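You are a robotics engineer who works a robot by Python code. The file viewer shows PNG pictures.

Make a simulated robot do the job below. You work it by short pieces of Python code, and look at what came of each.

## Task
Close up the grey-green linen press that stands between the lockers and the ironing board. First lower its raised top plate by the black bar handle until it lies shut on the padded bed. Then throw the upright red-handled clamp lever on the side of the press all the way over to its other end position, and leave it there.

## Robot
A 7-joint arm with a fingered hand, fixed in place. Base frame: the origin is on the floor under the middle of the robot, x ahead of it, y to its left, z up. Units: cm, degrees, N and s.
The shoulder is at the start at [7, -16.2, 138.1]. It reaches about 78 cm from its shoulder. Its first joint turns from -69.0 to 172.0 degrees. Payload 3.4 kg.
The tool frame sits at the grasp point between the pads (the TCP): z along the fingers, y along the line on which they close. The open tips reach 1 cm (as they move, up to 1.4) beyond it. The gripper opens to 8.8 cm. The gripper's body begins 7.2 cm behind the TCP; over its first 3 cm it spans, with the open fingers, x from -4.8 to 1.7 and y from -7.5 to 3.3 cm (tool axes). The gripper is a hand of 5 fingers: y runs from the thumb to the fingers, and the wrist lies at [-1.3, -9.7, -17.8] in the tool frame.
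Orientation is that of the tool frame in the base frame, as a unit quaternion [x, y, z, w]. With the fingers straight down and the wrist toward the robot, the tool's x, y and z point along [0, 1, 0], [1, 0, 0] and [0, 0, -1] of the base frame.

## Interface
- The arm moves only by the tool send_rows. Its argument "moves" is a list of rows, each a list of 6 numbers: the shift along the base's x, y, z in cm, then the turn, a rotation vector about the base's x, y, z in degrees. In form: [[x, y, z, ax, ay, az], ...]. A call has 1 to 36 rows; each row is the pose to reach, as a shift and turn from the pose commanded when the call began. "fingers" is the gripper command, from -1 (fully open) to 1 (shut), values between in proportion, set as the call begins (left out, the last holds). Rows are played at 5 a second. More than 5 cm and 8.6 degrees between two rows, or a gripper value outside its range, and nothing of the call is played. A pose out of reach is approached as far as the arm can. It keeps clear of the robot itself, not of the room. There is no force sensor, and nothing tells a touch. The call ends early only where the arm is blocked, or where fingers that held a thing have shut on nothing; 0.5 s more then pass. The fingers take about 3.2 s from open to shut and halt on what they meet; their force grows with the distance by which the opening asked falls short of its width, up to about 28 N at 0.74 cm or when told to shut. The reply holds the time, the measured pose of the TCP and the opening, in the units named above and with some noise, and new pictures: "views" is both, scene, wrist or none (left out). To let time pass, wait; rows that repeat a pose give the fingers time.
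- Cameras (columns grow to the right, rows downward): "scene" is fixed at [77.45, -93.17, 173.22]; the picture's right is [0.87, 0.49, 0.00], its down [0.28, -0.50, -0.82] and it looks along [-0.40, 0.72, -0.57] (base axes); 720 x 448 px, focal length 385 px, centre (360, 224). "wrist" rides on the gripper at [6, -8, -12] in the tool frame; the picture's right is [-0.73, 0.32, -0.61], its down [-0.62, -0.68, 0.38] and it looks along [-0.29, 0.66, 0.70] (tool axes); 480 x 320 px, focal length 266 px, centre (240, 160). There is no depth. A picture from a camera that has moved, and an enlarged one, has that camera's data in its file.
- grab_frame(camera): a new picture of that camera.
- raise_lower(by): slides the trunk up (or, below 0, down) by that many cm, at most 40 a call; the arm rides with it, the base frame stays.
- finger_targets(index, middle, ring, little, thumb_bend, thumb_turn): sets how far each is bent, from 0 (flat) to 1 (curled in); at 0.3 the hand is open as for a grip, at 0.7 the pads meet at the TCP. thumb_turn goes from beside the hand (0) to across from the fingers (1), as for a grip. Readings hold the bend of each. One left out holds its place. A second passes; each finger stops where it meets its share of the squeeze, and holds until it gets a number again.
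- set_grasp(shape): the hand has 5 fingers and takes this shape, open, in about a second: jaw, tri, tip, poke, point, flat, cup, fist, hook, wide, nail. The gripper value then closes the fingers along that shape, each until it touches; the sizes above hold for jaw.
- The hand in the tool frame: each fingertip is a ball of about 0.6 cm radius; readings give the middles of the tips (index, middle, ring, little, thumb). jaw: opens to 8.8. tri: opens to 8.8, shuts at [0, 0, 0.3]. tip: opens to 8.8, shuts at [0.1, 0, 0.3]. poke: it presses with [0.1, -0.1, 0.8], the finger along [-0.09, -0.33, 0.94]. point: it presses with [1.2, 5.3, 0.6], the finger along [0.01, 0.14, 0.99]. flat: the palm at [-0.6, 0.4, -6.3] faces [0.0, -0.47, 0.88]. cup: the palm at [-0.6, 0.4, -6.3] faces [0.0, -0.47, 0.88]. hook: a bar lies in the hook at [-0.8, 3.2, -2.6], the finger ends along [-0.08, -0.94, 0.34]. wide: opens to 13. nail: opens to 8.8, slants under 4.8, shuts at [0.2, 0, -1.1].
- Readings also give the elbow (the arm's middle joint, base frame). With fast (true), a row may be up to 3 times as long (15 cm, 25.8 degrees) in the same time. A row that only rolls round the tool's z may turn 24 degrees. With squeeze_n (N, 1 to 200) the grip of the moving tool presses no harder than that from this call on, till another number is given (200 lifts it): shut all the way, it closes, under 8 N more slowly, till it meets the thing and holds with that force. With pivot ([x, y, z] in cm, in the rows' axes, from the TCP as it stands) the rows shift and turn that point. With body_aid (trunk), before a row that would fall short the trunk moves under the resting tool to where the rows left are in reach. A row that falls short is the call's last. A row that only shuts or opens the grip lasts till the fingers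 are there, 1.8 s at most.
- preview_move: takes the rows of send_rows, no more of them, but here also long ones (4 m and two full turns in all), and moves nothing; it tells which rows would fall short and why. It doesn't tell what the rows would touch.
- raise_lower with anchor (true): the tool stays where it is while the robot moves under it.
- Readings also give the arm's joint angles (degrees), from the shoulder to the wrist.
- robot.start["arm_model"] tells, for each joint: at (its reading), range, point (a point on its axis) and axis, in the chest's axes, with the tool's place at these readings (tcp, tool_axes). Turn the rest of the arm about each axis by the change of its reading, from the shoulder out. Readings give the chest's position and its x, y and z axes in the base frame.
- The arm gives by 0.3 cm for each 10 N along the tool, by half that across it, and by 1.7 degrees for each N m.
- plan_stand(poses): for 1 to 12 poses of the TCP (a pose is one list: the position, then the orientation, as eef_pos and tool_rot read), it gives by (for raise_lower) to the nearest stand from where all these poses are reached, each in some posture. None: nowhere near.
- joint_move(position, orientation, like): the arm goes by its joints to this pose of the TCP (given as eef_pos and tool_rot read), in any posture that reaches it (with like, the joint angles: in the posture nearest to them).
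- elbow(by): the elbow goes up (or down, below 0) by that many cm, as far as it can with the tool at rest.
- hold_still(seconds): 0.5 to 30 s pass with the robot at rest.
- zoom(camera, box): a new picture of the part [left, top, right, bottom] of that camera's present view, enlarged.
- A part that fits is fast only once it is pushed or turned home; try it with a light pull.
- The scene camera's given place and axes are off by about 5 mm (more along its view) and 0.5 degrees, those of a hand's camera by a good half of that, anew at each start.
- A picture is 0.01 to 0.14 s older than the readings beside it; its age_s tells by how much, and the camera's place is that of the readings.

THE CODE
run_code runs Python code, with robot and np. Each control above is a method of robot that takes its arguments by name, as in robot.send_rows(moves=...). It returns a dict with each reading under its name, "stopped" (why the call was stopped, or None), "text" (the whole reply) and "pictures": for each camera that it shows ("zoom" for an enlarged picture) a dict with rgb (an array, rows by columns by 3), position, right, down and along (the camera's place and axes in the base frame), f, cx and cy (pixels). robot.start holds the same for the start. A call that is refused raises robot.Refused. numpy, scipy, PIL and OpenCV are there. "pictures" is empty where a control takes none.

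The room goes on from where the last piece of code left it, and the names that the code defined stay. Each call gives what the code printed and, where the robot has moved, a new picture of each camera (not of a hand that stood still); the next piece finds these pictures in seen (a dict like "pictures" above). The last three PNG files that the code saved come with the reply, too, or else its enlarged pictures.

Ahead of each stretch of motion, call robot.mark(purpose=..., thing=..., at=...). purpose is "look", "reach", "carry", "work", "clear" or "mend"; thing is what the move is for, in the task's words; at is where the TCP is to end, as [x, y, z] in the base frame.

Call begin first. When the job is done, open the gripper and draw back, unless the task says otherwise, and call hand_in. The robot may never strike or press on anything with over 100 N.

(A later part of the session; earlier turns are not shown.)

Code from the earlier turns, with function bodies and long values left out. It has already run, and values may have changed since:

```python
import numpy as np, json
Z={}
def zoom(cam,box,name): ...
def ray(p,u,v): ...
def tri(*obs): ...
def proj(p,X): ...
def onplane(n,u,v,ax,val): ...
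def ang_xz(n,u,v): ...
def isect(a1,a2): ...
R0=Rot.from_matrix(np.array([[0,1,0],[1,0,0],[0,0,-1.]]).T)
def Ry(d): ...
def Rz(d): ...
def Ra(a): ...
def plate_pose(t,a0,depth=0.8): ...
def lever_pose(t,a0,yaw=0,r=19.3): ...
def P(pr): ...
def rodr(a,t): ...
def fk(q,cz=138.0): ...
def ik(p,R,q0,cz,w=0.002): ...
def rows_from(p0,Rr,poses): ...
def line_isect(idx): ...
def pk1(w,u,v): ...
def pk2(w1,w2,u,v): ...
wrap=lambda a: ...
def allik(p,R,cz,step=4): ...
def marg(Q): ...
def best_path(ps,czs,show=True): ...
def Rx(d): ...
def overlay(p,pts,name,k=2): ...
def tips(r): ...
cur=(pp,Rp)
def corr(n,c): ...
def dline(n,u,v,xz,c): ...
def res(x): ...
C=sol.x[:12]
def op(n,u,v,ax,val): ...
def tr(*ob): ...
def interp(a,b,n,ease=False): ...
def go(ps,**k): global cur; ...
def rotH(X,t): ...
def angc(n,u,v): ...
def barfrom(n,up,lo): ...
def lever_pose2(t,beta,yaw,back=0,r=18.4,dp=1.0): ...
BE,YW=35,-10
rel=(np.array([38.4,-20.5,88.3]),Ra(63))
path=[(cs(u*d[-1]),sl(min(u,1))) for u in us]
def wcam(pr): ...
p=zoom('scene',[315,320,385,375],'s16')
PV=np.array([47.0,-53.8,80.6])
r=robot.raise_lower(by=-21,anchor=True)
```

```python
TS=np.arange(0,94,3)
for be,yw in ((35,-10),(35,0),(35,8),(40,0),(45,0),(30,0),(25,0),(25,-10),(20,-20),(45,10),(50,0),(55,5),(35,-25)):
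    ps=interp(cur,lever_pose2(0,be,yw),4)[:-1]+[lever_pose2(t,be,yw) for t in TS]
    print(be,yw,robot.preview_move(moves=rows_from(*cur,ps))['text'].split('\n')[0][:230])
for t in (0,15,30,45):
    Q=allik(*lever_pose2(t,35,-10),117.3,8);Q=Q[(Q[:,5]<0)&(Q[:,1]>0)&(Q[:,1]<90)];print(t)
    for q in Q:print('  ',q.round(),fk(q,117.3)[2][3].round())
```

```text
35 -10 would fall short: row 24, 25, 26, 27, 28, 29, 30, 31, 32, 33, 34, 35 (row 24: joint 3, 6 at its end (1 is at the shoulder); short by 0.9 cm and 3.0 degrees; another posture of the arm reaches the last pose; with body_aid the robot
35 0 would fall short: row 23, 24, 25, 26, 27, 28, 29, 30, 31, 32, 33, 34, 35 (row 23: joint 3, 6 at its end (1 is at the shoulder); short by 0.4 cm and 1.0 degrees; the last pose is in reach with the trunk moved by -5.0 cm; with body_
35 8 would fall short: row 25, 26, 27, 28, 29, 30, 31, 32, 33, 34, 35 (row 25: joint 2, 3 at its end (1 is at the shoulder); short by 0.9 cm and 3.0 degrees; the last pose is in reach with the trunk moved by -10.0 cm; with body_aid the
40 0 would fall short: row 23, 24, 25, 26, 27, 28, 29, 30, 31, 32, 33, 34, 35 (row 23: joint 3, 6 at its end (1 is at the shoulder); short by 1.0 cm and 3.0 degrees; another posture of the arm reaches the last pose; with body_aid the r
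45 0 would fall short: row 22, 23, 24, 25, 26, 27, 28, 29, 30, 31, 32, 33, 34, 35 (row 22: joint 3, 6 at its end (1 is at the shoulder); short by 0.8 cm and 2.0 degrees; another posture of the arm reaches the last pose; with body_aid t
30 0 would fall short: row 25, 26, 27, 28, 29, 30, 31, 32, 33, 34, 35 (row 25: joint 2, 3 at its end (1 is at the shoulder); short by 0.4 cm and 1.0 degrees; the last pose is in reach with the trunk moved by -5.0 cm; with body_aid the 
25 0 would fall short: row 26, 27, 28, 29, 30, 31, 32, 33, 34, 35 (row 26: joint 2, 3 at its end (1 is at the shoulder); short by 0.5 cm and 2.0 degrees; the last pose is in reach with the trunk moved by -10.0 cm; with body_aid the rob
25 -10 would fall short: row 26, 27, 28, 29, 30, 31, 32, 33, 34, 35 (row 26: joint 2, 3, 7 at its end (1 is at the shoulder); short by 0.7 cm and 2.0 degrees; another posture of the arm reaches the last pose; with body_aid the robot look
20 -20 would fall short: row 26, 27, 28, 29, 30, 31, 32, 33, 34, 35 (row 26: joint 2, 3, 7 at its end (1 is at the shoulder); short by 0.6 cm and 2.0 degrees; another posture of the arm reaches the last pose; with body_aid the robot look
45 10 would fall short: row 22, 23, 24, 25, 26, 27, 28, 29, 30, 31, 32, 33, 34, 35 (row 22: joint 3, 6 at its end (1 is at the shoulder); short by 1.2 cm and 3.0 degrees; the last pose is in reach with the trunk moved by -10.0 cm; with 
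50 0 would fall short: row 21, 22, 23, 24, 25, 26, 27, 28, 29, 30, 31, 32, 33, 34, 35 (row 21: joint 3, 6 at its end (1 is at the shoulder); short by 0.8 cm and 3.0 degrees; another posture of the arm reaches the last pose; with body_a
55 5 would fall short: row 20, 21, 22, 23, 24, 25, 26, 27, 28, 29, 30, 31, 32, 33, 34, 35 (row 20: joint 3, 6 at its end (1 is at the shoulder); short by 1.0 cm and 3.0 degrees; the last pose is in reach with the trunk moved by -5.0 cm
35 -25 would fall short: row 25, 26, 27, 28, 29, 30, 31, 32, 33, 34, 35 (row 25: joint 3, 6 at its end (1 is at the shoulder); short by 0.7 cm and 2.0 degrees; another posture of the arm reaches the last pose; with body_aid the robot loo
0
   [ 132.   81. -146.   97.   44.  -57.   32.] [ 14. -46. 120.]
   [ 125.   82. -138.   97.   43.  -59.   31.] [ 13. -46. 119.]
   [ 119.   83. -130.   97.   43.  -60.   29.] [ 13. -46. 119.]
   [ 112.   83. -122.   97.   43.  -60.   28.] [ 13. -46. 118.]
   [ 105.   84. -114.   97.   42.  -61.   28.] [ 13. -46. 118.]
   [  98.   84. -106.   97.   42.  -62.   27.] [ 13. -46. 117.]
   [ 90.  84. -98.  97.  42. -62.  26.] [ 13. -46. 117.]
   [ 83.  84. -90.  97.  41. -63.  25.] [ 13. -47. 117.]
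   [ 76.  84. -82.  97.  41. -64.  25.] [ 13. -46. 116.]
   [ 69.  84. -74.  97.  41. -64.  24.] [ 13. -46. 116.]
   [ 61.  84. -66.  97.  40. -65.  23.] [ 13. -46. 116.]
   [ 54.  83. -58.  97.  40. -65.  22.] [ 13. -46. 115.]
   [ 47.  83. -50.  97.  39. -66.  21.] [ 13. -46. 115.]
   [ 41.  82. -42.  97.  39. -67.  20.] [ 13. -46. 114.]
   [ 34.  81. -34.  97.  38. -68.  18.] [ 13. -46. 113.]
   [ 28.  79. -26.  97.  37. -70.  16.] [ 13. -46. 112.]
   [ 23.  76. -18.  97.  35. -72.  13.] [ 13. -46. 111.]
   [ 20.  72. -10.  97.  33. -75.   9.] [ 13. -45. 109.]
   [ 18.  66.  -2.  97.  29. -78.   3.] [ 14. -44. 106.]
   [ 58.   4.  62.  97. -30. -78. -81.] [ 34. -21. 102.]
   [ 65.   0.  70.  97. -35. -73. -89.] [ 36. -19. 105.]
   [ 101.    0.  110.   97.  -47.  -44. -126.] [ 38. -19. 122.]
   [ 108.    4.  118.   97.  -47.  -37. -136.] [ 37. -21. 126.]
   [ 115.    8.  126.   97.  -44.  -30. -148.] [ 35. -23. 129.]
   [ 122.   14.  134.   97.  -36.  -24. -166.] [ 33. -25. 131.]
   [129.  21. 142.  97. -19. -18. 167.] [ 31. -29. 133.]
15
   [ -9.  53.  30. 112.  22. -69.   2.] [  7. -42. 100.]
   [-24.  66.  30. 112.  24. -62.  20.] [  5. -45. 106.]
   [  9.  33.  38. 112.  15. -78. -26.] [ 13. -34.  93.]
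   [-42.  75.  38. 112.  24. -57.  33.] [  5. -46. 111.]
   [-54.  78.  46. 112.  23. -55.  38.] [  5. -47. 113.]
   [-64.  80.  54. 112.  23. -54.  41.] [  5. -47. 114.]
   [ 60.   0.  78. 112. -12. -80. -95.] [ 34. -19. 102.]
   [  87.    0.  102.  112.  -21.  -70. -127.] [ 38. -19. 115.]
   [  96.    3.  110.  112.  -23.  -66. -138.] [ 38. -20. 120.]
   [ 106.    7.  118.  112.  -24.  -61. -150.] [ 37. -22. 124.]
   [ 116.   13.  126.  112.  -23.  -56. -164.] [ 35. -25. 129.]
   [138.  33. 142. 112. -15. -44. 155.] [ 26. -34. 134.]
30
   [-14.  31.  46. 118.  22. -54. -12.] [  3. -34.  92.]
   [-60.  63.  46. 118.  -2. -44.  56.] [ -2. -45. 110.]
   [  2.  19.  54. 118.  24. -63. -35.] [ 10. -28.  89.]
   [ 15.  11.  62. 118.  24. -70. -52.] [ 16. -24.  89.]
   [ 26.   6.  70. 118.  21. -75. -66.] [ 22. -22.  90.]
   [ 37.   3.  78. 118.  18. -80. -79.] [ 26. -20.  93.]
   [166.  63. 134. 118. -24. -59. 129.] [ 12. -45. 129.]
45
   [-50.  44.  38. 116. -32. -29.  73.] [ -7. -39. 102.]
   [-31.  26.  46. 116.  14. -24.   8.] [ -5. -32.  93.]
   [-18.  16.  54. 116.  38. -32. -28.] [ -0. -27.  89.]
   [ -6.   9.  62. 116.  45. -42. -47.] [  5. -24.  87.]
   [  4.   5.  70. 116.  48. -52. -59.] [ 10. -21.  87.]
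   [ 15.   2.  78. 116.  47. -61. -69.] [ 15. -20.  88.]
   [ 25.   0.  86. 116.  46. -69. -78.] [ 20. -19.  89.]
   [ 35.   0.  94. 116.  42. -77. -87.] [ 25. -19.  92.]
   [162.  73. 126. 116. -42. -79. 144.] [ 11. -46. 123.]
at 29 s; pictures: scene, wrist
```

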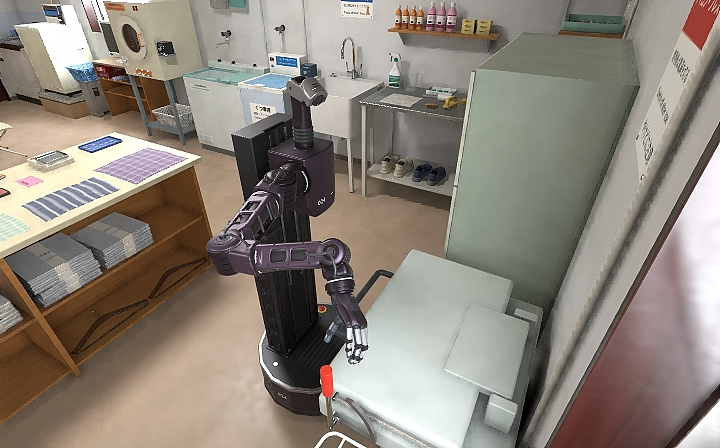

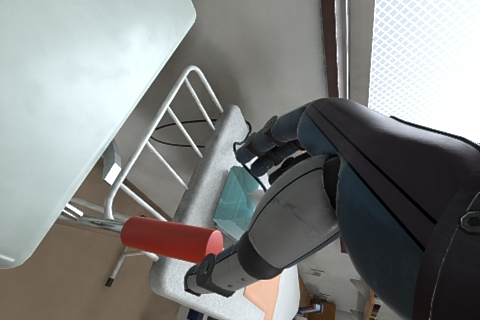

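```python
qn=np.array(r['joint angles'])
for back in (5,0):
    pr=lever_pose2(0,BE,YW,back)
    Q=allik(*pr,117.3,6);Q=Q[(Q[:,5]<0)&(Q[:,1]>30)&(Q[:,0]<30)];print('back',back)
    for q in Q:
        tr_=np.array([fk(qn+(q-qn)*u,117.3)[0] for u in np.linspace(0,1,5)])
        print('  ',q.round(),fk(q,117.3)[2][3].round(),pr[1].inv().apply(tr_-lever_pose2(0,BE,YW)[0]).round(1)[1:4].tolist())
```

```text
back 5
   [-32. 144. -20. 101.  48. -25.  79.] [ 22. -35. 137.] [[-4.7, -6.7, 1.3], [-11.8, -10.8, 2.4], [-12.6, -7.1, -2.3]]
   [-29. 136. -14. 101.  53. -32.  66.] [ 20. -38. 135.] [[-3.7, -5.9, 0.3], [-9.7, -9.6, 1.8], [-10.7, -6.6, -2.0]]
   [-27. 129.  -8. 101.  54. -39.  57.] [ 18. -40. 133.] [[-2.9, -5.1, -0.6], [-8.0, -8.3, 1.1], [-9.0, -5.9, -2.0]]
   [-26. 122.  -2. 101.  54. -46.  50.] [ 17. -42. 131.] [[-2.3, -4.4, -1.5], [-6.6, -7.2, 0.4], [-7.5, -5.3, -2.0]]
   [-26. 116.   4. 101.  53. -51.  45.] [ 16. -44. 128.] [[-1.9, -3.8, -2.2], [-5.6, -6.3, -0.3], [-6.4, -4.7, -2.2]]
   [-28. 111.  10. 101.  52. -56.  41.] [ 15. -45. 126.] [[-1.5, -3.3, -2.8], [-4.8, -5.6, -0.8], [-5.6, -4.2, -2.4]]
   [-30. 108.  16. 101.  50. -59.  37.] [ 15. -45. 125.] [[-1.2, -3.0, -3.2], [-4.3, -5.1, -1.2], [-5.0, -3.9, -2.6]]
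   [-33. 105.  22. 101.  49. -61.  35.] [ 14. -46. 123.] [[-1.1, -2.8, -3.5], [-3.9, -4.7, -1.6], [-4.6, -3.6, -2.8]]
   [-37. 103.  28. 101.  49. -63.  33.] [ 14. -46. 122.] [[-1.0, -2.6, -3.7], [-3.7, -4.5, -1.8], [-4.4, -3.4, -2.9]]
   [-42. 101.  34. 101.  48. -65.  31.] [ 14. -46. 122.] [[-0.9, -2.5, -3.8], [-3.6, -4.3, -2.0], [-4.3, -3.3, -3.1]]
   [-46. 100.  40. 101.  47. -66.  30.] [ 14. -46. 121.] [[-0.8, -2.4, -3.9], [-3.6, -4.2, -2.1], [-4.2, -3.2, -3.2]]
   [-51.  99.  46. 101.  47. -67.  29.] [ 14. -46. 120.] [[-0.8, -2.4, -4.0], [-3.6, -4.2, -2.2], [-4.3, -3.2, -3.3]]
   [-56.  99.  52. 101.  46. -68.  28.] [ 14. -46. 120.] [[-0.8, -2.4, -4.0], [-3.7, -4.2, -2.3], [-4.3, -3.1, -3.4]]
   [-61.  98.  58. 101.  46. -69.  27.] [ 14. -46. 119.] [[-0.9, -2.4, -4.0], [-3.8, -4.2, -2.3], [-4.4, -3.1, -3.5]]
back 0
   [ 28.  79. -26.  97.  37. -70.  16.] [ 13. -46. 112.] [[0.9, 0.8, -7.0], [1.0, 0.9, -4.8], [0.7, 0.6, -2.5]]
   [-42. 146. -26.  97.  23. -19. 110.] [ 26. -34. 134.] [[-6.1, -7.0, 3.2], [-14.6, -11.2, 4.6], [-15.0, -6.5, 0.2]]
   [ 24.  77. -20.  97.  36. -71.  14.] [ 13. -46. 111.] [[1.0, 1.0, -7.3], [1.2, 1.2, -5.2], [0.9, 0.8, -2.7]]
   [-38. 139. -20.  97.  36. -24.  88.] [ 23. -37. 134.] [[-4.6, -6.3, 2.2], [-11.7, -10.3, 4.4], [-12.6, -6.6, 1.0]]
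   [ 21.  74. -14.  97.  34. -73.  11.] [ 13. -46. 110.] [[1.1, 1.3, -7.7], [1.4, 1.5, -5.7], [1.1, 1.2, -3.1]]
   [-35. 132. -14.  97.  43. -30.  72.] [ 21. -40. 132.] [[-3.4, -5.4, 1.2], [-9.4, -9.0, 3.9], [-10.5, -6.2, 1.5]]
   [ 19.  71.  -8.  97.  32. -75.   8.] [ 13. -45. 108.] [[1.3, 1.6, -8.2], [1.7, 2.1, -6.4], [1.4, 1.6, -3.7]]
   [-33. 124.  -8.  97.  47. -36.  61.] [ 19. -42. 130.] [[-2.6, -4.6, 0.3], [-7.5, -7.8, 3.2], [-8.6, -5.6, 1.6]]
   [ 18.  66.  -2.  97.  29. -78.   3.] [ 14. -44. 106.] [[1.5, 2.1, -9.0], [2.0, 2.8, -7.6], [1.7, 2.2, -4.5]]
   [-32. 118.  -2.  97.  47. -41.  53.] [ 17. -43. 128.] [[-1.9, -3.9, -0.6], [-6.0, -6.7, 2.5], [-7.1, -4.9, 1.5]]
   [-32. 112.   4.  97.  47. -46.  46.] [ 16. -45. 126.] [[-1.4, -3.3, -1.3], [-4.9, -5.7, 1.8], [-5.9, -4.4, 1.3]]
   [-34. 108.  10.  97.  46. -50.  42.] [ 15. -45. 124.] [[-1.1, -2.9, -1.9], [-4.2, -5.0, 1.3], [-5.1, -3.9, 1.1]]
   [-36. 105.  16.  97.  46. -52.  38.] [ 14. -46. 123.] [[-0.8, -2.6, -2.3], [-3.7, -4.6, 0.9], [-4.5, -3.6, 0.9]]
   [-40. 103.  22.  97.  45. -55.  36.] [ 14. -46. 122.] [[-0.7, -2.3, -2.5], [-3.3, -4.2, 0.6], [-4.2, -3.3, 0.7]]
   [-44. 101.  28.  97.  45. -56.  34.] [ 14. -46. 121.] [[-0.6, -2.2, -2.7], [-3.1, -4.0, 0.4], [-4.0, -3.2, 0.6]]
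   [-48.  99.  34.  97.  44. -57.  32.] [ 14. -46. 120.] [[-0.5, -2.1, -2.8], [-3.1, -3.9, 0.2], [-3.9, -3.0, 0.5]]
   [-53.  98.  40.  97.  44. -58.  31.] [ 14. -46. 119.] [[-0.5, -2.1, -2.9], [-3.0, -3.8, 0.1], [-3.9, -3.0, 0.4]]
   [-58.  98.  46.  97.  43. -59.  30.] [ 13. -46. 119.] [[-0.4, -2.1, -2.9], [-3.1, -3.8, 0.1], [-3.9, -2.9, 0.3]]
   [-63.  97.  52.  97.  43. -60.  29.] [ 13. -46. 119.] [[-0.4, -2.1, -2.9], [-3.2, -3.8, 0.0], [-4.0, -2.9, 0.2]]
at 29 s; pictures: none, as the robot has not moved
```

```python
g=lever_pose2(0,BE,YW)
r=go(interp(cur,g,7,True),fingers=-0.3)
def pv(tmax=96):
    t=robot.preview_move(moves=rows_from(*cur,[lever_pose2(t,BE,YW) for t in np.arange(3,tmax+1,3)]))['text'];print(t);return t
if 'short' in pv():
    r=robot.elbow(by=-8);print(r['text']);pv()
p=zoom('scene',[290,335,390,425],'s17')
```

```text
clock: 30.4
eef_pos: [47.13, -54.14, 98.29]
tool_rot: [0.732, 0.613, -0.231, 0.19]
finger_gap: 5.82
shape: jaw
bend: [0.44, 0.44, 0.44, 0.45, 0.43, 0.99]
fingertips: [[0.55, 3.41, 0.23], [-0.88, 3.41, 0.4], [-2.31, 3.54, 0.01], [-3.57, 3.36, -0.96], [0.01, -3.53, 0.3]]
joint angles: [71.3, 83.2, -76.3, 96.9, 40.7, -65.3, 24.2]
elbow: [13.3, -46.48, 115.81]
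joints allow a turn about the tool's z of: [30.0, -70.0]
trunk travel left (down, up): [-65.7, 28.3]
chest position: [0.02, -0.34, 117.38]
chest axes: [[1.0, 0.0, -0.0002], [0.0, 1.0, 0.0026], [0.0002, -0.0026, 1.0]]
aim [ 46.9  -54.36  98.18]
every row is in reach
fingertips at the last pose, as now bent (base frame): [[29.8, -54.5, 82.0], [29.1, -55.7, 81.7], [28.0, -56.6, 81.6], [26.5, -57.0, 81.2], [30.2, -53.7, 75.2]]
s17 1915.2 459.6 -552.5 (448, 720, 3)
at 30 s; pictures: scene, wrist, s17.png
```

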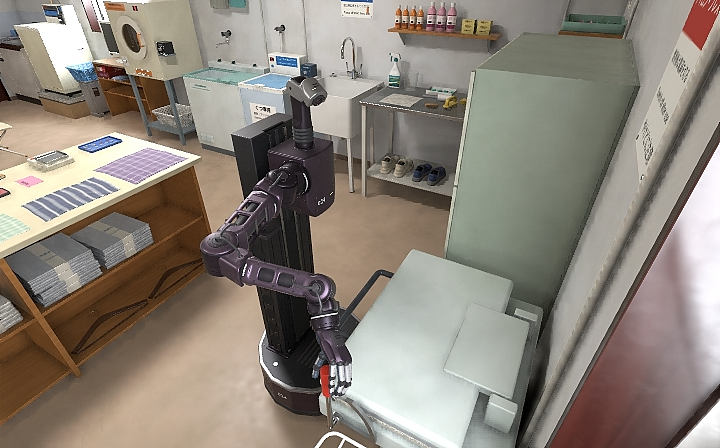

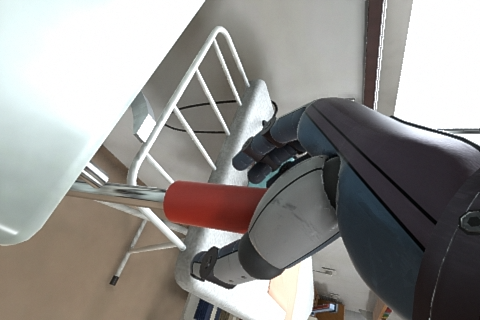

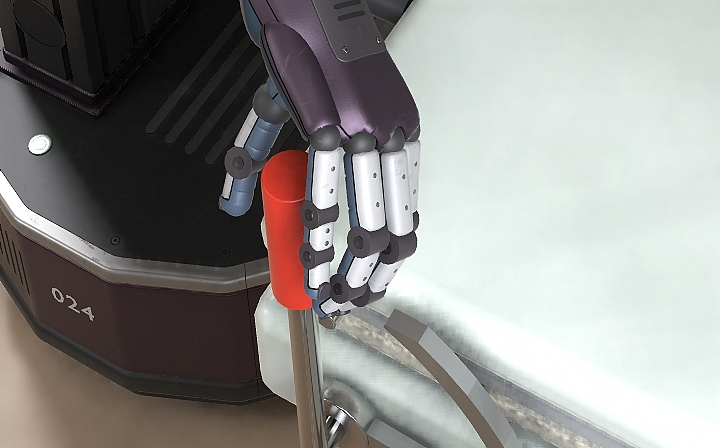

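```python
Z['wG']=seen['wrist'];rG=r
r=go([g],fingers=1,squeeze_n=28)
p=zoom('scene',[290,335,390,425],'s18')
ts=np.cumsum([1,2]+[3]*18+[2,1]);print(ts[-1])
print(robot.preview_move(moves=rows_from(*cur,[lever_pose2(t,BE,YW) for t in list(ts)+[63,66,69,72,75,78,81,84,87,90,93]]))['text'])
```

```text
clock: 32.8
eef_pos: [47.06, -54.24, 98.25]
tool_rot: [0.731, 0.613, -0.229, 0.19]
finger_gap: 1.43
shape: jaw
bend: [0.62, 0.66, 0.7, 0.47, 0.6, 1.0]
fingertips: [[0.53, 1.53, 0.32], [-0.89, 1.05, 0.25], [-2.34, 0.51, 0.2], [-3.55, 3.33, -1.05], [0.03, -1.61, 0.1]]
joint angles: [71.3, 83.4, -76.4, 97.0, 40.7, -65.1, 24.3]
elbow: [13.26, -46.71, 116.13]
joints allow a turn about the tool's z of: [30.0, -70.0]
trunk travel left (down, up): [-65.7, 28.3]
chest position: [0.0, -0.27, 117.3]
chest axes: [[1.0, -0.0004, 0.0002], [0.0004, 1.0, 0.0031], [-0.0002, -0.0031, 1.0]]
aim [ 46.9  -54.36  98.18]
s18 1915.2 459.6 -552.5 (448, 720, 3)
60
every row is in reach
fingertips at the last pose, as now bent (base frame): [[30.0, -54.2, 81.1], [29.2, -55.3, 80.3], [28.3, -56.2, 79.7], [26.5, -57.1, 82.2], [29.8, -54.0, 77.9]]
at 33 s; pictures: scene, wrist, s18.png
```

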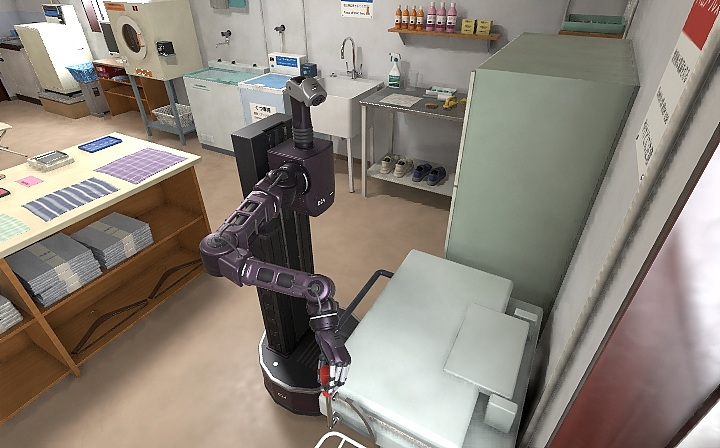

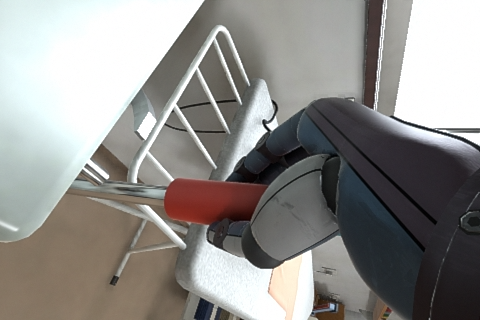

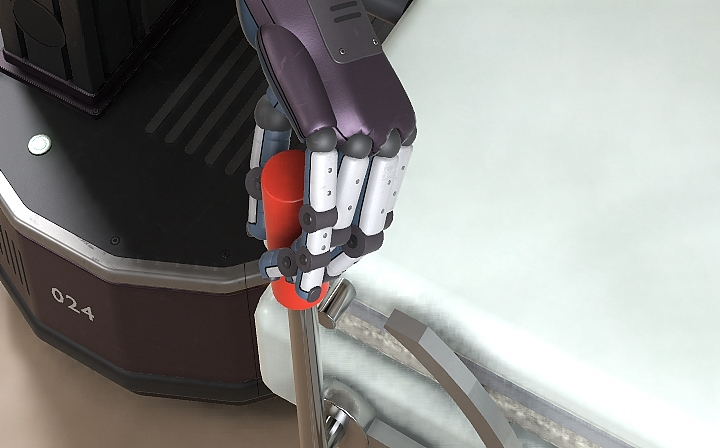

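```python
robot.mark(purpose='work',thing='red-handled clamp lever',at=list(map(float,lever_pose2(82,BE,YW)[0].round(1))))
ts=np.cumsum([1,2]+[3]*15+[2,1]);print(ts[-1])
r=go([lever_pose2(t,BE,YW) for t in ts])
p=zoom('scene',[240,340,400,448],'s19')
print(robot.preview_move(moves=rows_from(*cur,[lever_pose2(t,BE,YW) for t in np.arange(53,97,2)]))['text'])
```

```text
51
clock: 37.1
eef_pos: [33.2, -54.42, 91.88]
tool_rot: [0.76, 0.464, 0.11, 0.441]
finger_gap: 1.26
shape: jaw
bend: [0.58, 0.67, 0.7, 0.48, 0.62, 1.0]
fingertips: [[0.74, 1.79, 0.43], [-1.08, 0.91, 0.37], [-2.27, 0.59, 0.02], [-3.6, 3.2, -1.01], [0.05, -1.33, 0.08]]
joint angles: [74.7, 103.5, -131.5, 114.1, -54.3, -70.0, 132.2]
elbow: [1.2, -46.65, 116.63]
joints allow a turn about the tool's z of: [20.0, -180.0]
trunk travel left (down, up): [-65.7, 28.3]
chest position: [-0.1, -0.32, 117.18]
chest axes: [[1.0, -0.0003, 0.0011], [0.0003, 1.0, 0.0033], [-0.0011, -0.0033, 1.0]]
aim [ 33.27 -54.36  91.59]
s19 1596.0 525.9 -481.2 (448, 720, 3)
would fall short: row 4, 5, 6, 7, 8, 9, 10, 11, 12, 13, 14, 15, 16, 17, 18, 19, 20, 21, 22 (row 4: joint 3, 6 at its end (1 is at the shoulder); short by 0.6 cm and 2.0 degrees; another posture of the arm reaches the last pose; with body_aid the robot looks for a place from which the rows are in reach)
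fingertips at the last pose, as now bent (base frame): [[30.1, -54.2, 80.8], [29.2, -55.3, 79.6], [28.2, -56.1, 79.1], [26.5, -57.1, 81.4], [29.8, -54.0, 77.6]]
at 37 s; pictures: scene, wrist, s19.png
```

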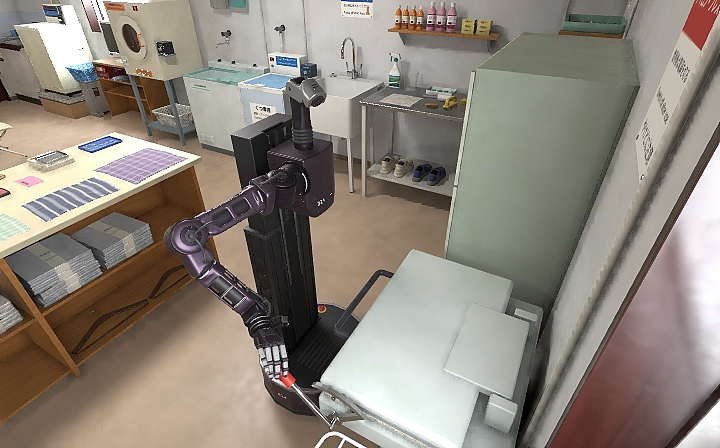

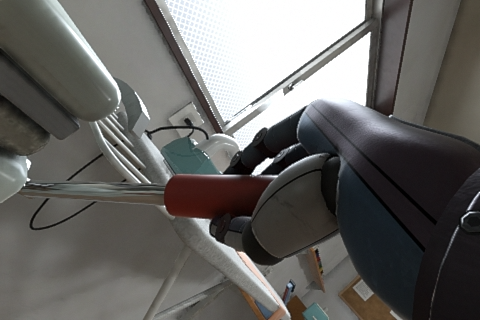

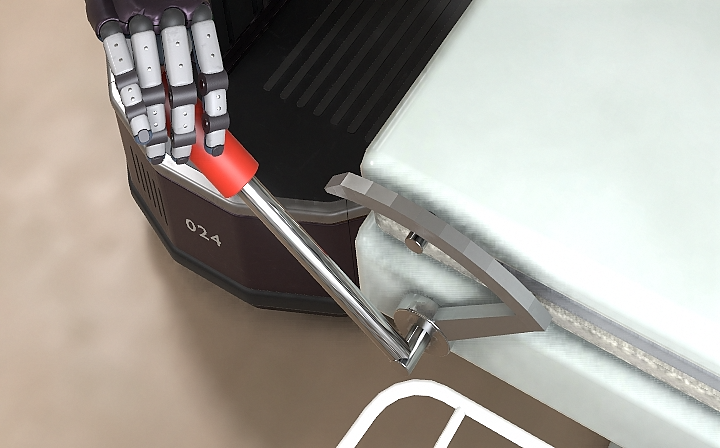

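```python
Z['wH']=seen['wrist'];rH=r
for cz in (117,111,105,99):
    print('cz',cz)
    for t in (51,60,70,80,90):
        Q=allik(*lever_pose2(t,BE,YW),cz,6);Q=Q[(Q[:,1]>85)&(Q[:,2]<-60)]
        Q=Q[np.argsort(Q[:,0])] if len(Q) else Q
        print(' t',t)
        for q in Q:print('     ',q.round(),fk(q,cz)[2][3].round())
```

```text
0. -46. 115.]
      [  87.  107. -140.  113.  123.   65.  -50.] [ -0. -46. 115.]
      [  99.  112. -146.  113.  122.   58.  -55.] [ -3. -45. 113.]
      [  99.  112. -146.  113.  -58.  -58.  125.] [ -3. -45. 113.]
      [ 126.  135. -146.  113.  123.   31.  -78.] [ -8. -39. 103.]
      [ 126.  135. -146.  113.  -57.  -31.  102.] [ -8. -39. 103.]
 t 60
 t 70
 t 80
 t 90
cz 111
 t 51
      [  7. 111. -74. 121. -46. -79. 144.] [  7. -46. 119.]
      [  7. 111. -74. 121. 134.  79. -36.] [  7. -46. 119.]
      [ 16. 110. -80. 121. -47. -76. 142.] [  5. -46. 119.]
      [ 16. 110. -80. 121. 133.  76. -38.] [  5. -46. 119.]
      [ 24. 110. -86. 121. 132.  74. -40.] [  4. -46. 118.]
      [ 24. 110. -86. 121. -48. -74. 140.] [  4. -46. 118.]
      [ 33. 110. -92. 121. 131.  71. -43.] [  3. -46. 117.]
      [ 33. 110. -92. 121. -49. -71. 137.] [  3. -46. 117.]
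      [ 42. 110. -98. 121. 131.  69. -45.] [  2. -46. 117.]
      [ 42. 110. -98. 121. -49. -69. 135.] [  2. -46. 117.]
      [  50.  110. -104.  121.  130.   66.  -48.] [  0. -46. 116.]
      [  50.  110. -104.  121.  -50.  -66.  132.] [  0. -46. 116.]
      [  60.  111. -110.  121.  130.   63.  -50.] [ -1. -46. 115.]
      [  60.  111. -110.  121.  -50.  -63.  130.] [ -1. -46. 115.]
      [  69.  113. -116.  121.  130.   59.  -54.] [ -2. -45. 113.]
      [  69.  113. -116.  121.  -50.  -60.  126.] [ -2. -45. 113.]
      [  80.  115. -122.  121.  -50.  -55.  122.] [ -4. -45. 111.]
      [  80.  115. -122.  121.  130.   55.  -58.] [ -4. -45. 111.]
      [  93.  120. -128.  121.  -50.  -49.  115.] [ -6. -44. 109.]
      [  93.  120. -128.  121.  130.   49.  -65.] [ -6. -44. 109.]
 t 60
      [  52.  104. -116.  116.  -58.  -81.  144.] [  2. -47. 113.]
      [  52.  104. -116.  116.  122.   81.  -36.] [  2. -47. 113.]
      [  61.  105. -122.  116.  -59.  -78.  142.] [  1. -46. 113.]
      [  61.  105. -122.  116.  121.   78.  -38.] [  1. -46. 113.]
      [  69.  107. -128.  116.  -61.  -75.  141.] [  0. -46. 112.]
      [  69.  107. -128.  116.  119.   75.  -39.] [  0. -46. 112.]
      [  79.  110. -134.  116.  -62.  -71.  138.] [ -2. -46. 111.]
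      [  79.  110. -134.  116.  118.   71.  -42.] [ -2. -46. 111.]
      [  91.  115. -140.  116.  -65.  -64.  135.] [ -4. -45. 109.]
      [  91.  115. -140.  116.  115.   64.  -45.] [ -4. -45. 109.]
      [ 127.  143. -140.  116.  -68.  -27.  112.] [-10. -36.  95.]
      [ 127.  143. -140.  116.  112.   27.  -68.] [-10. -36.  95.]
 t 70
 t 80
 t 90
cz 105
 t 51
      [ -1. 124. -68. 127. 138.  79. -28.] [  9. -43. 120.]
      [ -1. 124. -68. 127. -42. -79. 152.] [  9. -43. 120.]
      [ 12. 122. -74. 127. -43. -73. 146.] [  5. -44. 119.]
      [ 12. 122. -74. 127. 137.  73. -34.] [  5. -44. 119.]
      [ 24. 120. -80. 127. -44. -68. 140.] [  2. -44. 117.]
      [ 24. 120. -80. 127. 136.  68. -40.] [  2. -44. 117.]
      [ 35. 119. -86. 127. 136.  63. -45.] [ -0. -44. 116.]
      [ 35. 119. -86. 127. -44. -63. 135.] [ -0. -44. 116.]
      [ 46. 119. -92. 127. 136.  59. -50.] [ -2. -44. 114.]
      [ 46. 119. -92. 127. -44. -59. 130.] [ -2. -44. 114.]
      [ 58. 120. -98. 127. 137.  55. -56.] [ -4. -44. 112.]
      [ 58. 120. -98. 127. -43. -55. 124.] [ -4. -44. 112.]
      [  70.  121. -104.  127.  139.   50.  -62.] [ -6. -44. 109.]
      [  70.  121. -104.  127.  -41.  -50.  118.] [ -6. -44. 109.]
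      [  82.  123. -110.  127.  142.   45.  -71.] [ -7. -43. 106.]
      [  82.  123. -110.  127.  -38.  -45.  109.] [ -7. -43. 106.]
      [  97.  127. -116.  127.  -31.  -39.   96.] [ -9. -42. 102.]
      [  97.  127. -116.  127.  149.   39.  -84.] [ -9. -42. 102.]
      [ 123.  136. -122.  127.   -7.  -31.   58.] [ -9. -39.  92.]
      [ 142.  146. -122.  127.   18.  -33.   20.] [ -7. -36.  85.]
      [ 142.  146. -122.  127. -162.   33. -160.] [ -7. -36.  85.]
 t 60
      [ 29. 113. -92. 124. 127.  80. -34.] [  2. -46. 113.]
      [ 29. 113. -92. 124. -53. -80. 146.] [  2. -46. 113.]
      [ 39. 113. -98. 124. 125.  77. -36.] [  1. -46. 112.]
      [ 39. 113. -98. 124. -55. -77. 144.] [  1. -46. 112.]
      [  48.  114. -104.  124.  124.   73.  -39.] [ -1. -45. 111.]
      [  48.  114. -104.  124.  -56.  -73.  141.] [ -1. -45. 111.]
      [  59.  116. -110.  124.  123.   69.  -42.] [ -3. -45. 110.]
      [  59.  116. -110.  124.  -57.  -69.  138.] [ -3. -45. 110.]
      [  70.  118. -116.  124.  123.   63.  -46.] [ -5. -45. 108.]
      [  70.  118. -116.  124.  -57.  -63.  134.] [ -5. -45. 108.]
      [  82.  121. -122.  124.  122.   56.  -51.] [ -7. -44. 105.]
      [  82.  121. -122.  124.  -58.  -56.  129.] [ -7. -44. 105.]
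      [ 101.  129. -128.  124.  -57.  -44.  119.] [-10. -42. 100.]
      [ 101.  129. -128.  124.  123.   44.  -61.] [-10. -42. 100.]
      [ 131.  147. -128.  124.  -29.  -20.   72.] [-10. -35.  88.]
      [ 131.  147. -128.  124.  151.   20. -108.] [-10. -35.  88.]
 t 70
      [  78.  112. -134.  116.  113.   79.  -34.] [ -3. -45. 105.]
      [  78.  112. -134.  116.  -67.  -79.  146.] [ -3. -45. 105.]
      [  93.  118. -140.  116.  -71.  -69.  142.] [ -6. -44. 102.]
      [  93.  118. -140.  116.  109.   69.  -38.] [ -6. -44. 102.]
      [ 120.  140. -140.  116.   99.   38.  -48.] [-11. -37.  92.]
      [ 120.  140. -140.  116.  -81.  -38.  132.] [-11. -37.  92.]
 t 80
 t 90
cz 99
 t 51
      [  1. 136. -68. 130. -40. -73. 159.] [  8. -39. 120.]
      [  1. 136. -68. 130. 140.  73. -21.] [  8. -39. 120.]
      [ 24. 131. -74. 130. -39. -60. 142.] [  0. -41. 116.]
      [ 24. 131. -74. 130. 141.  60. -38.] [  0. -41. 116.]
      [ 42. 128. -80. 130. 144.  52. -50.] [ -4. -42. 112.]
      [ 42. 128. -80. 130. -36. -52. 130.] [ -4. -42. 112.]
      [ 57. 127. -86. 130. -32. -46. 118.] [ -6. -42. 108.]
      [ 57. 127. -86. 130. 148.  46. -62.] [ -6. -42. 108.]
      [ 71. 127. -92. 130. 155.  42. -74.] [ -8. -43. 104.]
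      [ 71. 127. -92. 130. -25. -42. 106.] [ -8. -43. 104.]
      [ 86. 127. -98. 130. 163.  38. -90.] [ -9. -42. 100.]
      [ 86. 127. -98. 130. -17. -38.  90.] [ -9. -42. 100.]
      [ 103.  129. -104.  130.   -5.  -36.   71.] [-10. -42.  95.]
      [ 123.  134. -110.  130.   13.  -37.   44.] [ -9. -40.  88.]
 t 60
      [ 18. 125. -80. 129. -48. -79. 152.] [  3. -43. 114.]
      [ 18. 125. -80. 129. 132.  79. -28.] [  3. -43. 114.]
      [ 31. 124. -86. 129. -50. -72. 146.] [ -0. -43. 112.]
      [ 31. 124. -86. 129. 130.  72. -34.] [ -0. -43. 112.]
      [ 44. 123. -92. 129. 130.  66. -39.] [ -3. -43. 110.]
      [ 44. 123. -92. 129. -50. -66. 141.] [ -3. -43. 110.]
      [ 57. 124. -98. 129. -50. -59. 135.] [ -6. -43. 107.]
      [ 57. 124. -98. 129. 130.  59. -45.] [ -6. -43. 107.]
      [  71.  126. -104.  129.  131.   52.  -53.] [ -8. -43. 104.]
      [  71.  126. -104.  129.  -49.  -52.  127.] [ -8. -43. 104.]
      [  87.  129. -110.  129.  135.   44.  -63.] [-10. -42.  99.]
      [  87.  129. -110.  129.  -45.  -44.  117.] [-10. -42.  99.]
      [ 109.  135. -116.  129.  148.   32.  -88.] [-11. -40.  91.]
      [ 109.  135. -116.  129.  -32.  -32.   92.] [-11. -40.  91.]
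 t 70
      [  57.  117. -110.  124.  119.   77.  -34.] [ -3. -45. 105.]
      [  57.  117. -110.  124.  -61.  -77.  146.] [ -3. -45. 105.]
      [  68.  119. -116.  124.  -63.  -71.  143.] [ -5. -44. 103.]
      [  68.  119. -116.  124.  117.   71.  -37.] [ -5. -44. 103.]
      [  82.  124. -122.  124.  -65.  -62.  138.] [ -8. -43. 100.]
      [  82.  124. -122.  124.  115.   62.  -42.] [ -8. -43. 100.]
      [ 111.  137. -128.  124.  115.   39.  -56.] [-12. -39.  90.]
      [ 111.  137. -128.  124.  -65.  -39.  124.] [-12. -39.  90.]
      [ 115.  139. -128.  124.  -64.  -35.  121.] [-12. -38.  88.]
      [ 115.  139. -128.  124.  116.   34.  -59.] [-12. -38.  88.]
 t 80
      [  94.  120. -140.  117.  -75.  -75.  148.] [ -6. -44.  96.]
      [  94.  120. -140.  117.  105.   75.  -32.] [ -6. -44.  96.]
      [ 119.  139. -140.  117.  -86.  -47.  143.] [-11. -38.  86.]
      [ 119.  139. -140.  117.   94.   47.  -37.] [-11. -38.  86.]
 t 90
at 37 s; pictures: none, as the robot has not moved
```

```python
p=zoom('scene',[300,375,375,440],'s20')
for cz in (99,97,95,93):
    o=[]
    for t in (51,70,75,80,85,90):
        Q=allik(*lever_pose2(t,BE,YW),cz,2);Q=Q[(Q[:,1]>85)&(Q[:,2]<-60)&(Q[:,5]<0)]
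        o.append((t,len(Q),round(marg(Q).min(1).max()) if len(Q) else None))
    print(cz,o)
def lever_angle(n,u,v):
    X=op(n,u,v,1,-53.6);X0=op('s13',236,293,1,-53.6);return round(float(np.degrees(np.arctan2(X0[0]-X[0],X[2]-X0[2]))),1),X,X0
print(lever_angle('s19',243,183),lever_angle('s14',340,398))
print('corner0',op('s13',552,419,1,-51.8),'corner now',op('s19',545,331,1,-51.8),'tip0',op('s13',335,111,1,-51.8),'tip now',op('s19',325,190,1,-51.8),'pin',op('s19',413,246,1,-51.9))
```

```text
s20 2651.9 515.1 -1040.7 (448, 720, 3)
99 [(51, 24, 14), (70, 13, 20), (75, 8, 15), (80, 4, 7), (85, 3, 3), (90, 0, None)]
97 [(51, 23, 13), (70, 12, 17), (75, 8, 19), (80, 6, 11), (85, 4, 5), (90, 2, 1)]
95 [(51, 22, 13), (70, 13, 16), (75, 9, 18), (80, 8, 16), (85, 4, 8), (90, 3, 3)]
93 [(51, 22, 13), (70, 14, 14), (75, 10, 16), (80, 7, 17), (85, 6, 13), (90, 2, 7)]
(49.1, array([ 36.68, -53.6 ,  89.77]), array([ 47.37, -53.6 ,  80.51])) (0.9, array([ 47.18, -53.6 ,  92.7 ]), array([ 47.37, -53.6 ,  80.51]))
corner0 [ 58.54 -51.8   79.95] corner now [ 55.58 -51.8   87.83] tip0 [ 50.5  -51.8   91.38] tip now [ 41.2  -51.8   90.05] pin [ 47.2  -51.9   89.38]
at 37 s; pictures: s20.png
```

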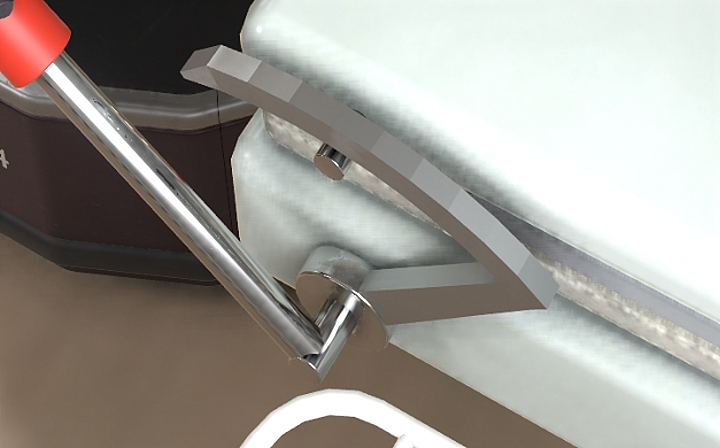

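```python
r=robot.raise_lower(by=-23,anchor=True);print(r['text'])
print(robot.preview_move(moves=rows_from(*cur,[lever_pose2(t,BE,YW) for t in np.arange(53,97,2)]))['text'])
p=zoom('scene',[240,340,400,448],'s21')
```

```text
clock: 40.4
eef_pos: [33.05, -55.06, 91.7]
tool_rot: [0.763, 0.461, 0.107, 0.44]
finger_gap: 0.67
shape: jaw
bend: [0.6, 0.72, 0.71, 0.48, 0.66, 1.0]
fingertips: [[0.6, 1.65, 0.38], [-0.93, 0.13, 0.08], [-2.33, 0.14, 0.05], [-3.45, 3.26, -1.0], [-0.3, -0.58, 0.05]]
joint angles: [81.3, 113.4, -125.5, 120.2, -51.0, -58.5, 122.5]
elbow: [-3.26, -45.26, 112.33]
out of reach, approached as far as the arm can: row 1
trunk travel left (down, up): [-61.1, 32.9]
chest position: [-0.08, -0.62, 112.49]
chest axes: [[1.0, -0.0005, 0.0009], [0.0005, 1.0, 0.0064], [-0.0009, -0.0064, 1.0]]
would fall short: row 9, 10, 11, 12, 13, 14, 15, 16, 17, 18, 19, 20, 21, 22 (row 9: joint 2, 3 at its end (1 is at the shoulder); short by 0.5 cm and 1.0 degrees; another posture of the arm reaches the last pose; with body_aid the robot looks for a place from which the rows are in reach)
fingertips at the last pose, as now bent (base frame): [[30.0, -54.9, 80.8], [29.0, -55.6, 79.0], [28.2, -56.7, 78.8], [26.4, -57.6, 81.5], [29.4, -54.9, 78.4]]
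s21 1596.0 525.9 -481.2 (448, 720, 3)
at 40 s; pictures: scene, wrist, s21.png
```

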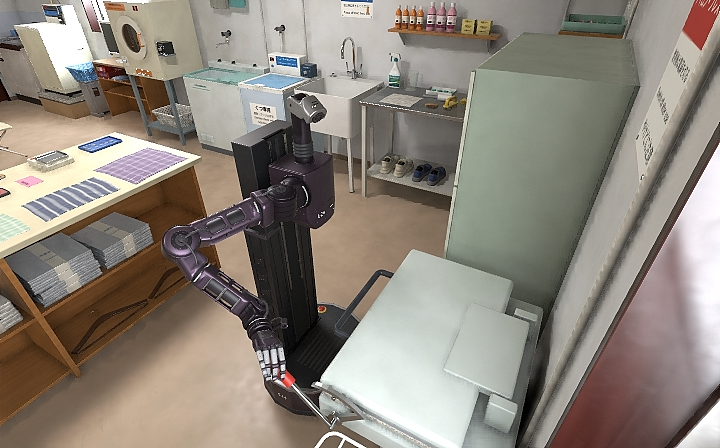

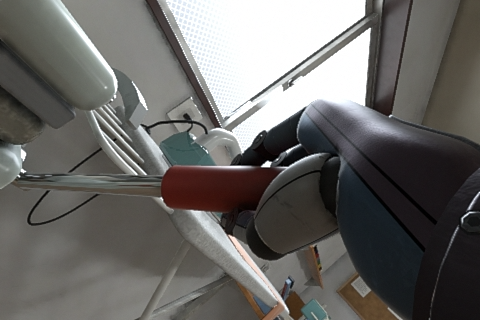

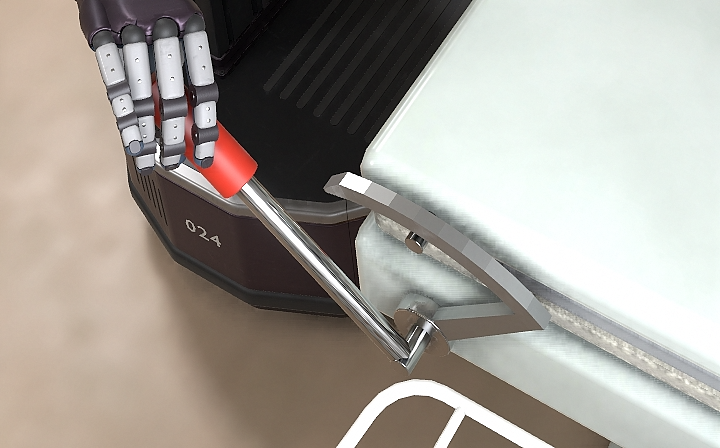

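```python
Z['wI']=seen['wrist'];rI=r
pvw=robot.preview_move(moves=[[0,0,0,0,0,0]]);print({k:v for k,v in pvw.items() if k not in('pictures',)})
print(tips(r).round(2));print((cur[0]+cur[1].apply(r['fingertips'])).round(2))
for rr in (rG,rH,rI):
    a,b,_=fk(np.array(rr['joint angles']),0);a=a-[0.18,-0.02,0];print((np.array(rr['chest axes']).T@a+rr['chest position']).round(2),rr['eef_pos'],(a+[0,0,rr['chest position'][2]]).round(2))
p=zoom('wrist',[130,120,340,260],'w21')
```

```text
{'stopped': None, 'text': 'every row is in reach\nfingertips at the last pose, as now bent (base frame): [[34.8, -54.9, 92.6], [32.9, -55.6, 91.9], [32.1, -56.7, 92.4], [32.7, -57.6, 95.6], [32.7, -54.9, 91.3]]', 'every row is in reach': '', 'fingertips at the last pose, as now bent (base frame)': [[34.8, -54.9, 92.6], [32.9, -55.6, 91.9], [32.1, -56.7, 92.4], [32.7, -57.6, 95.6], [32.7, -54.9, 91.3]]}
[[ 34.6  -55.11  92.6 ]
 [ 32.66 -55.87  91.98]
 [ 31.88 -56.97  92.34]
 [ 32.56 -57.85  95.64]
 [ 32.56 -55.22  91.3 ]]
[[ 34.84 -54.38  92.47]
 [ 32.9  -55.18  91.87]
 [ 32.14 -56.3   92.25]
 [ 32.87 -57.15  95.54]
 [ 32.78 -54.53  91.19]]
[ 47.13 -54.06  98.35] [47.13, -54.14, 98.29] [ 47.11 -53.77  98.5 ]
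[ 33.26 -54.23  92.13] [33.2, -54.42, 91.88] [ 33.35 -53.98  92.27]
[ 33.13 -54.81  91.74] [33.05, -55.06, 91.7] [ 33.22 -54.3   92.06]
w21 607.8 251.4 91.4 (320, 480, 3)
at 40 s; pictures: scene, wrist, w21.png
```

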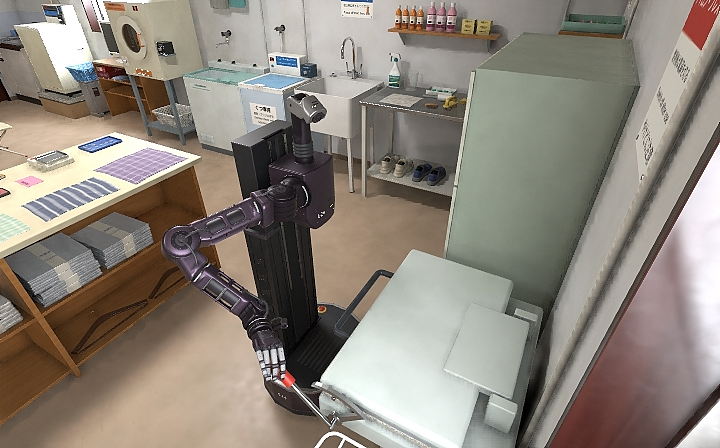

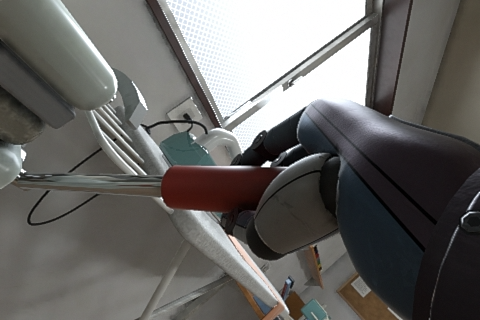

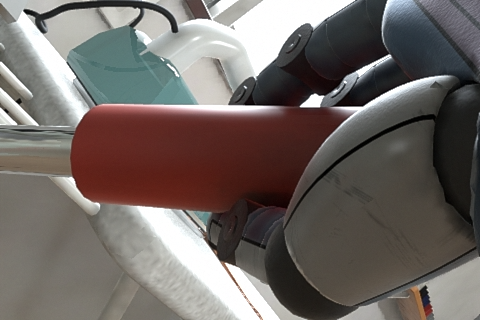

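```python
cur=(cur[0]+np.array([-0.05,-0.43,0.1]),cur[1])
robot.mark(purpose='mend',thing='red-handled clamp lever',at=list(map(float,lever_pose2(50,BE,YW)[0].round(1))))
r=go(interp(cur,lever_pose2(50,BE,YW),6),fingers=-0.1)
if r['finger_gap']>3.8:
    r=robot.raise_lower(by=-18.5,anchor=True);print(r['text'])
def sync():
    global cur
    f=np.array(robot.preview_move(moves=[[0,0,0,0,0,0]])['fingertips at the last pose, as now bent (base frame)'])
    d=(f-(cur[0]+cur[1].apply(r['fingertips']))).mean(0);print('cmd shift',d.round(2));cur=(cur[0]+d,cur[1])
sync()
print(robot.preview_move(moves=rows_from(*cur,[lever_pose2(t,BE,YW) for t in np.arange(52,97,2)]))['text'])
p=zoom('scene',[240,340,400,448],'s22')
```

```text
clock: 42.9
eef_pos: [33.6, -54.26, 91.86]
tool_rot: [0.764, 0.465, 0.099, 0.436]
finger_gap: 4.86
shape: jaw
bend: [0.48, 0.48, 0.48, 0.49, 0.48, 1.0]
fingertips: [[0.47, 2.95, 0.36], [-0.88, 3.01, 0.3], [-2.23, 3.14, -0.03], [-3.58, 2.99, -0.86], [0.03, -3.09, 0.38]]
joint angles: [80.8, 113.1, -124.3, 121.1, -48.8, -58.0, 120.2]
elbow: [-3.04, -45.49, 112.45]
joints allow a turn about the tool's z of: [30.0, -160.0]
trunk travel left (down, up): [-61.1, 32.9]
chest position: [-0.11, -0.25, 112.43]
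chest axes: [[1.0, 0.0, 0.0005], [0.0, 1.0, 0.0025], [-0.0005, -0.0025, 1.0]]
aim [ 33.47 -54.36  91.82]
clock: 45.6
eef_pos: [33.53, -54.4, 91.91]
tool_rot: [0.764, 0.465, 0.099, 0.436]
finger_gap: 4.86
shape: jaw
bend: [0.48, 0.48, 0.48, 0.49, 0.48, 1.0]
fingertips: [[0.47, 2.95, 0.36], [-0.88, 3.01, 0.3], [-2.23, 3.14, -0.03], [-3.58, 2.99, -0.86], [0.03, -3.09, 0.38]]
joint angles: [84.0, 117.6, -120.0, 124.1, -44.1, -52.2, 113.6]
elbow: [-5.1, -44.79, 109.8]
out of reach, approached as far as the arm can: row 1
trunk travel left (down, up): [-58.6, 35.4]
chest position: [-0.04, -0.2, 110.04]
chest axes: [[1.0, 0.0, 0.0006], [0.0, 1.0, 0.0025], [-0.0006, -0.0025, 1.0]]
cmd shift [ 0.03 -0.01  0.17]
would fall short: row 12, 13, 14, 15, 16, 17, 18, 19, 20, 21, 22, 23 (row 12: joint 2, 3 at its end (1 is at the shoulder); short by 0.9 cm and 3.0 degrees; another posture of the arm reaches the last pose; with body_aid the robot looks for a place from which the rows are in reach)
fingertips at the last pose, as now bent (base frame): [[29.8, -54.7, 81.7], [29.0, -55.8, 81.4], [28.0, -56.8, 81.2], [26.6, -57.2, 80.8], [30.2, -53.9, 75.6]]
s22 1596.0 525.9 -481.2 (448, 720, 3)
at 46 s; pictures: scene, wrist, s22.png
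```

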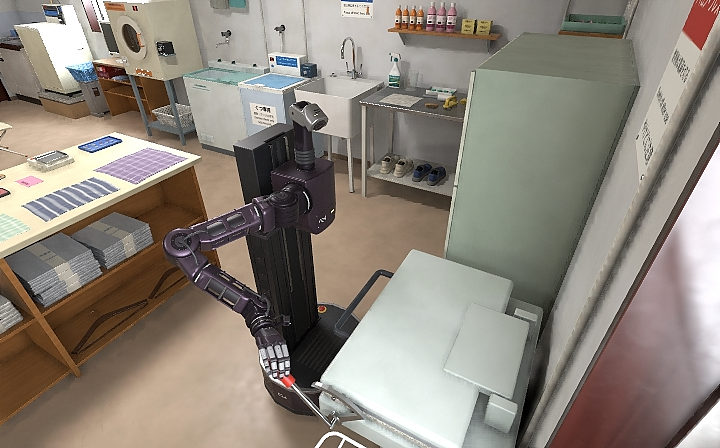

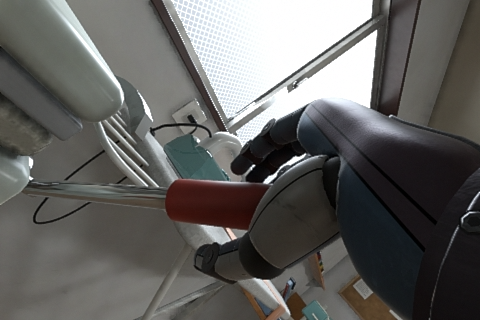

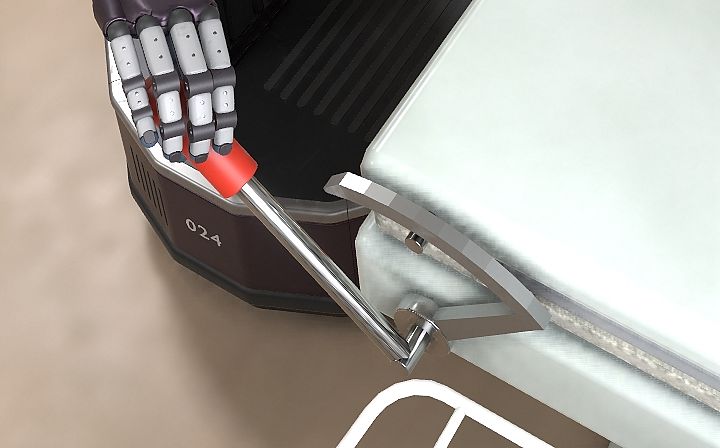

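```python
def lp3(t,beta,yaw,lag=0,r=18.4,dp=1.0):
    R=Ry(lag)*Rz(yaw)*Rx(-beta)*R0;p=PV+[0,0,r]+R.apply([0,0,dp])
    return PV+Ry(-t).apply(p-PV),Ry(-t)*R
def mg(pr,cz=110):
    Q=allik(*pr,cz,3);Q=Q[(Q[:,1]>85)&(Q[:,2]<-60)&(Q[:,4]<30)&(Q[:,6]>-30)]
    return round(marg(Q).min(1).max()) if len(Q) else None
for lag in (0,8,16,24,32):
    print('lag',lag)
    for be in (15,25,35,45,55,65):
        print('  be',be,[mg(lp3(86,be,yw,lag)) for yw in (20,10,0,-10,-20,-30,-40,-50)])
```

```text
lag 0
  be 15 [0, None, None, None, None, None, None, None]
  be 25 [None, None, None, None, None, None, None, None]
  be 35 [None, None, None, None, None, None, None, None]
  be 45 [None, None, None, None, None, None, None, None]
  be 55 [None, None, None, None, None, None, None, None]
  be 65 [None, None, None, None, None, None, None, None]
lag 8
  be 15 [2, 1, None, None, None, None, None, None]
  be 25 [None, None, None, None, None, None, None, None]
  be 35 [None, None, None, None, None, None, None, None]
  be 45 [None, None, None, None, None, None, None, None]
  be 55 [None, None, None, None, None, None, None, None]
  be 65 [None, None, None, None, None, None, None, None]
lag 16
  be 15 [4, 2, 1, None, None, None, None, 1]
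  be 25 [1, None, None, None, None, None, None, 1]
  be 35 [None, None, None, None, None, None, None, 5]
  be 45 [None, None, None, None, None, None, None, 1]
  be 55 [None, None, None, None, None, None, None, None]
  be 65 [None, None, None, None, None, None, None, None]
lag 24
  be 15 [4, 4, 3, None, None, None, 2, 4]
  be 25 [2, 1, None, 1, 1, 1, 4, 6]
  be 35 [None, None, None, None, None, None, 4, 10]
  be 45 [None, None, None, None, None, None, None, 4]
  be 55 [None, None, None, None, None, None, None, None]
  be 65 [None, None, None, None, None, None, None, None]
lag 32
  be 15 [7, 6, 5, 3, 1, 4, 4, 6]
  be 25 [4, 4, 1, 4, 7, 11, 13, 16]
  be 35 [1, 1, 1, 1, 3, 7, 10, 13]
  be 45 [None, None, None, None, None, None, 2, 5]
  be 55 [None, None, None, None, None, None, None, None]
  be 65 [None, None, None, None, None, None, None, None]
at 46 s; pictures: none, as the robot has not moved
```

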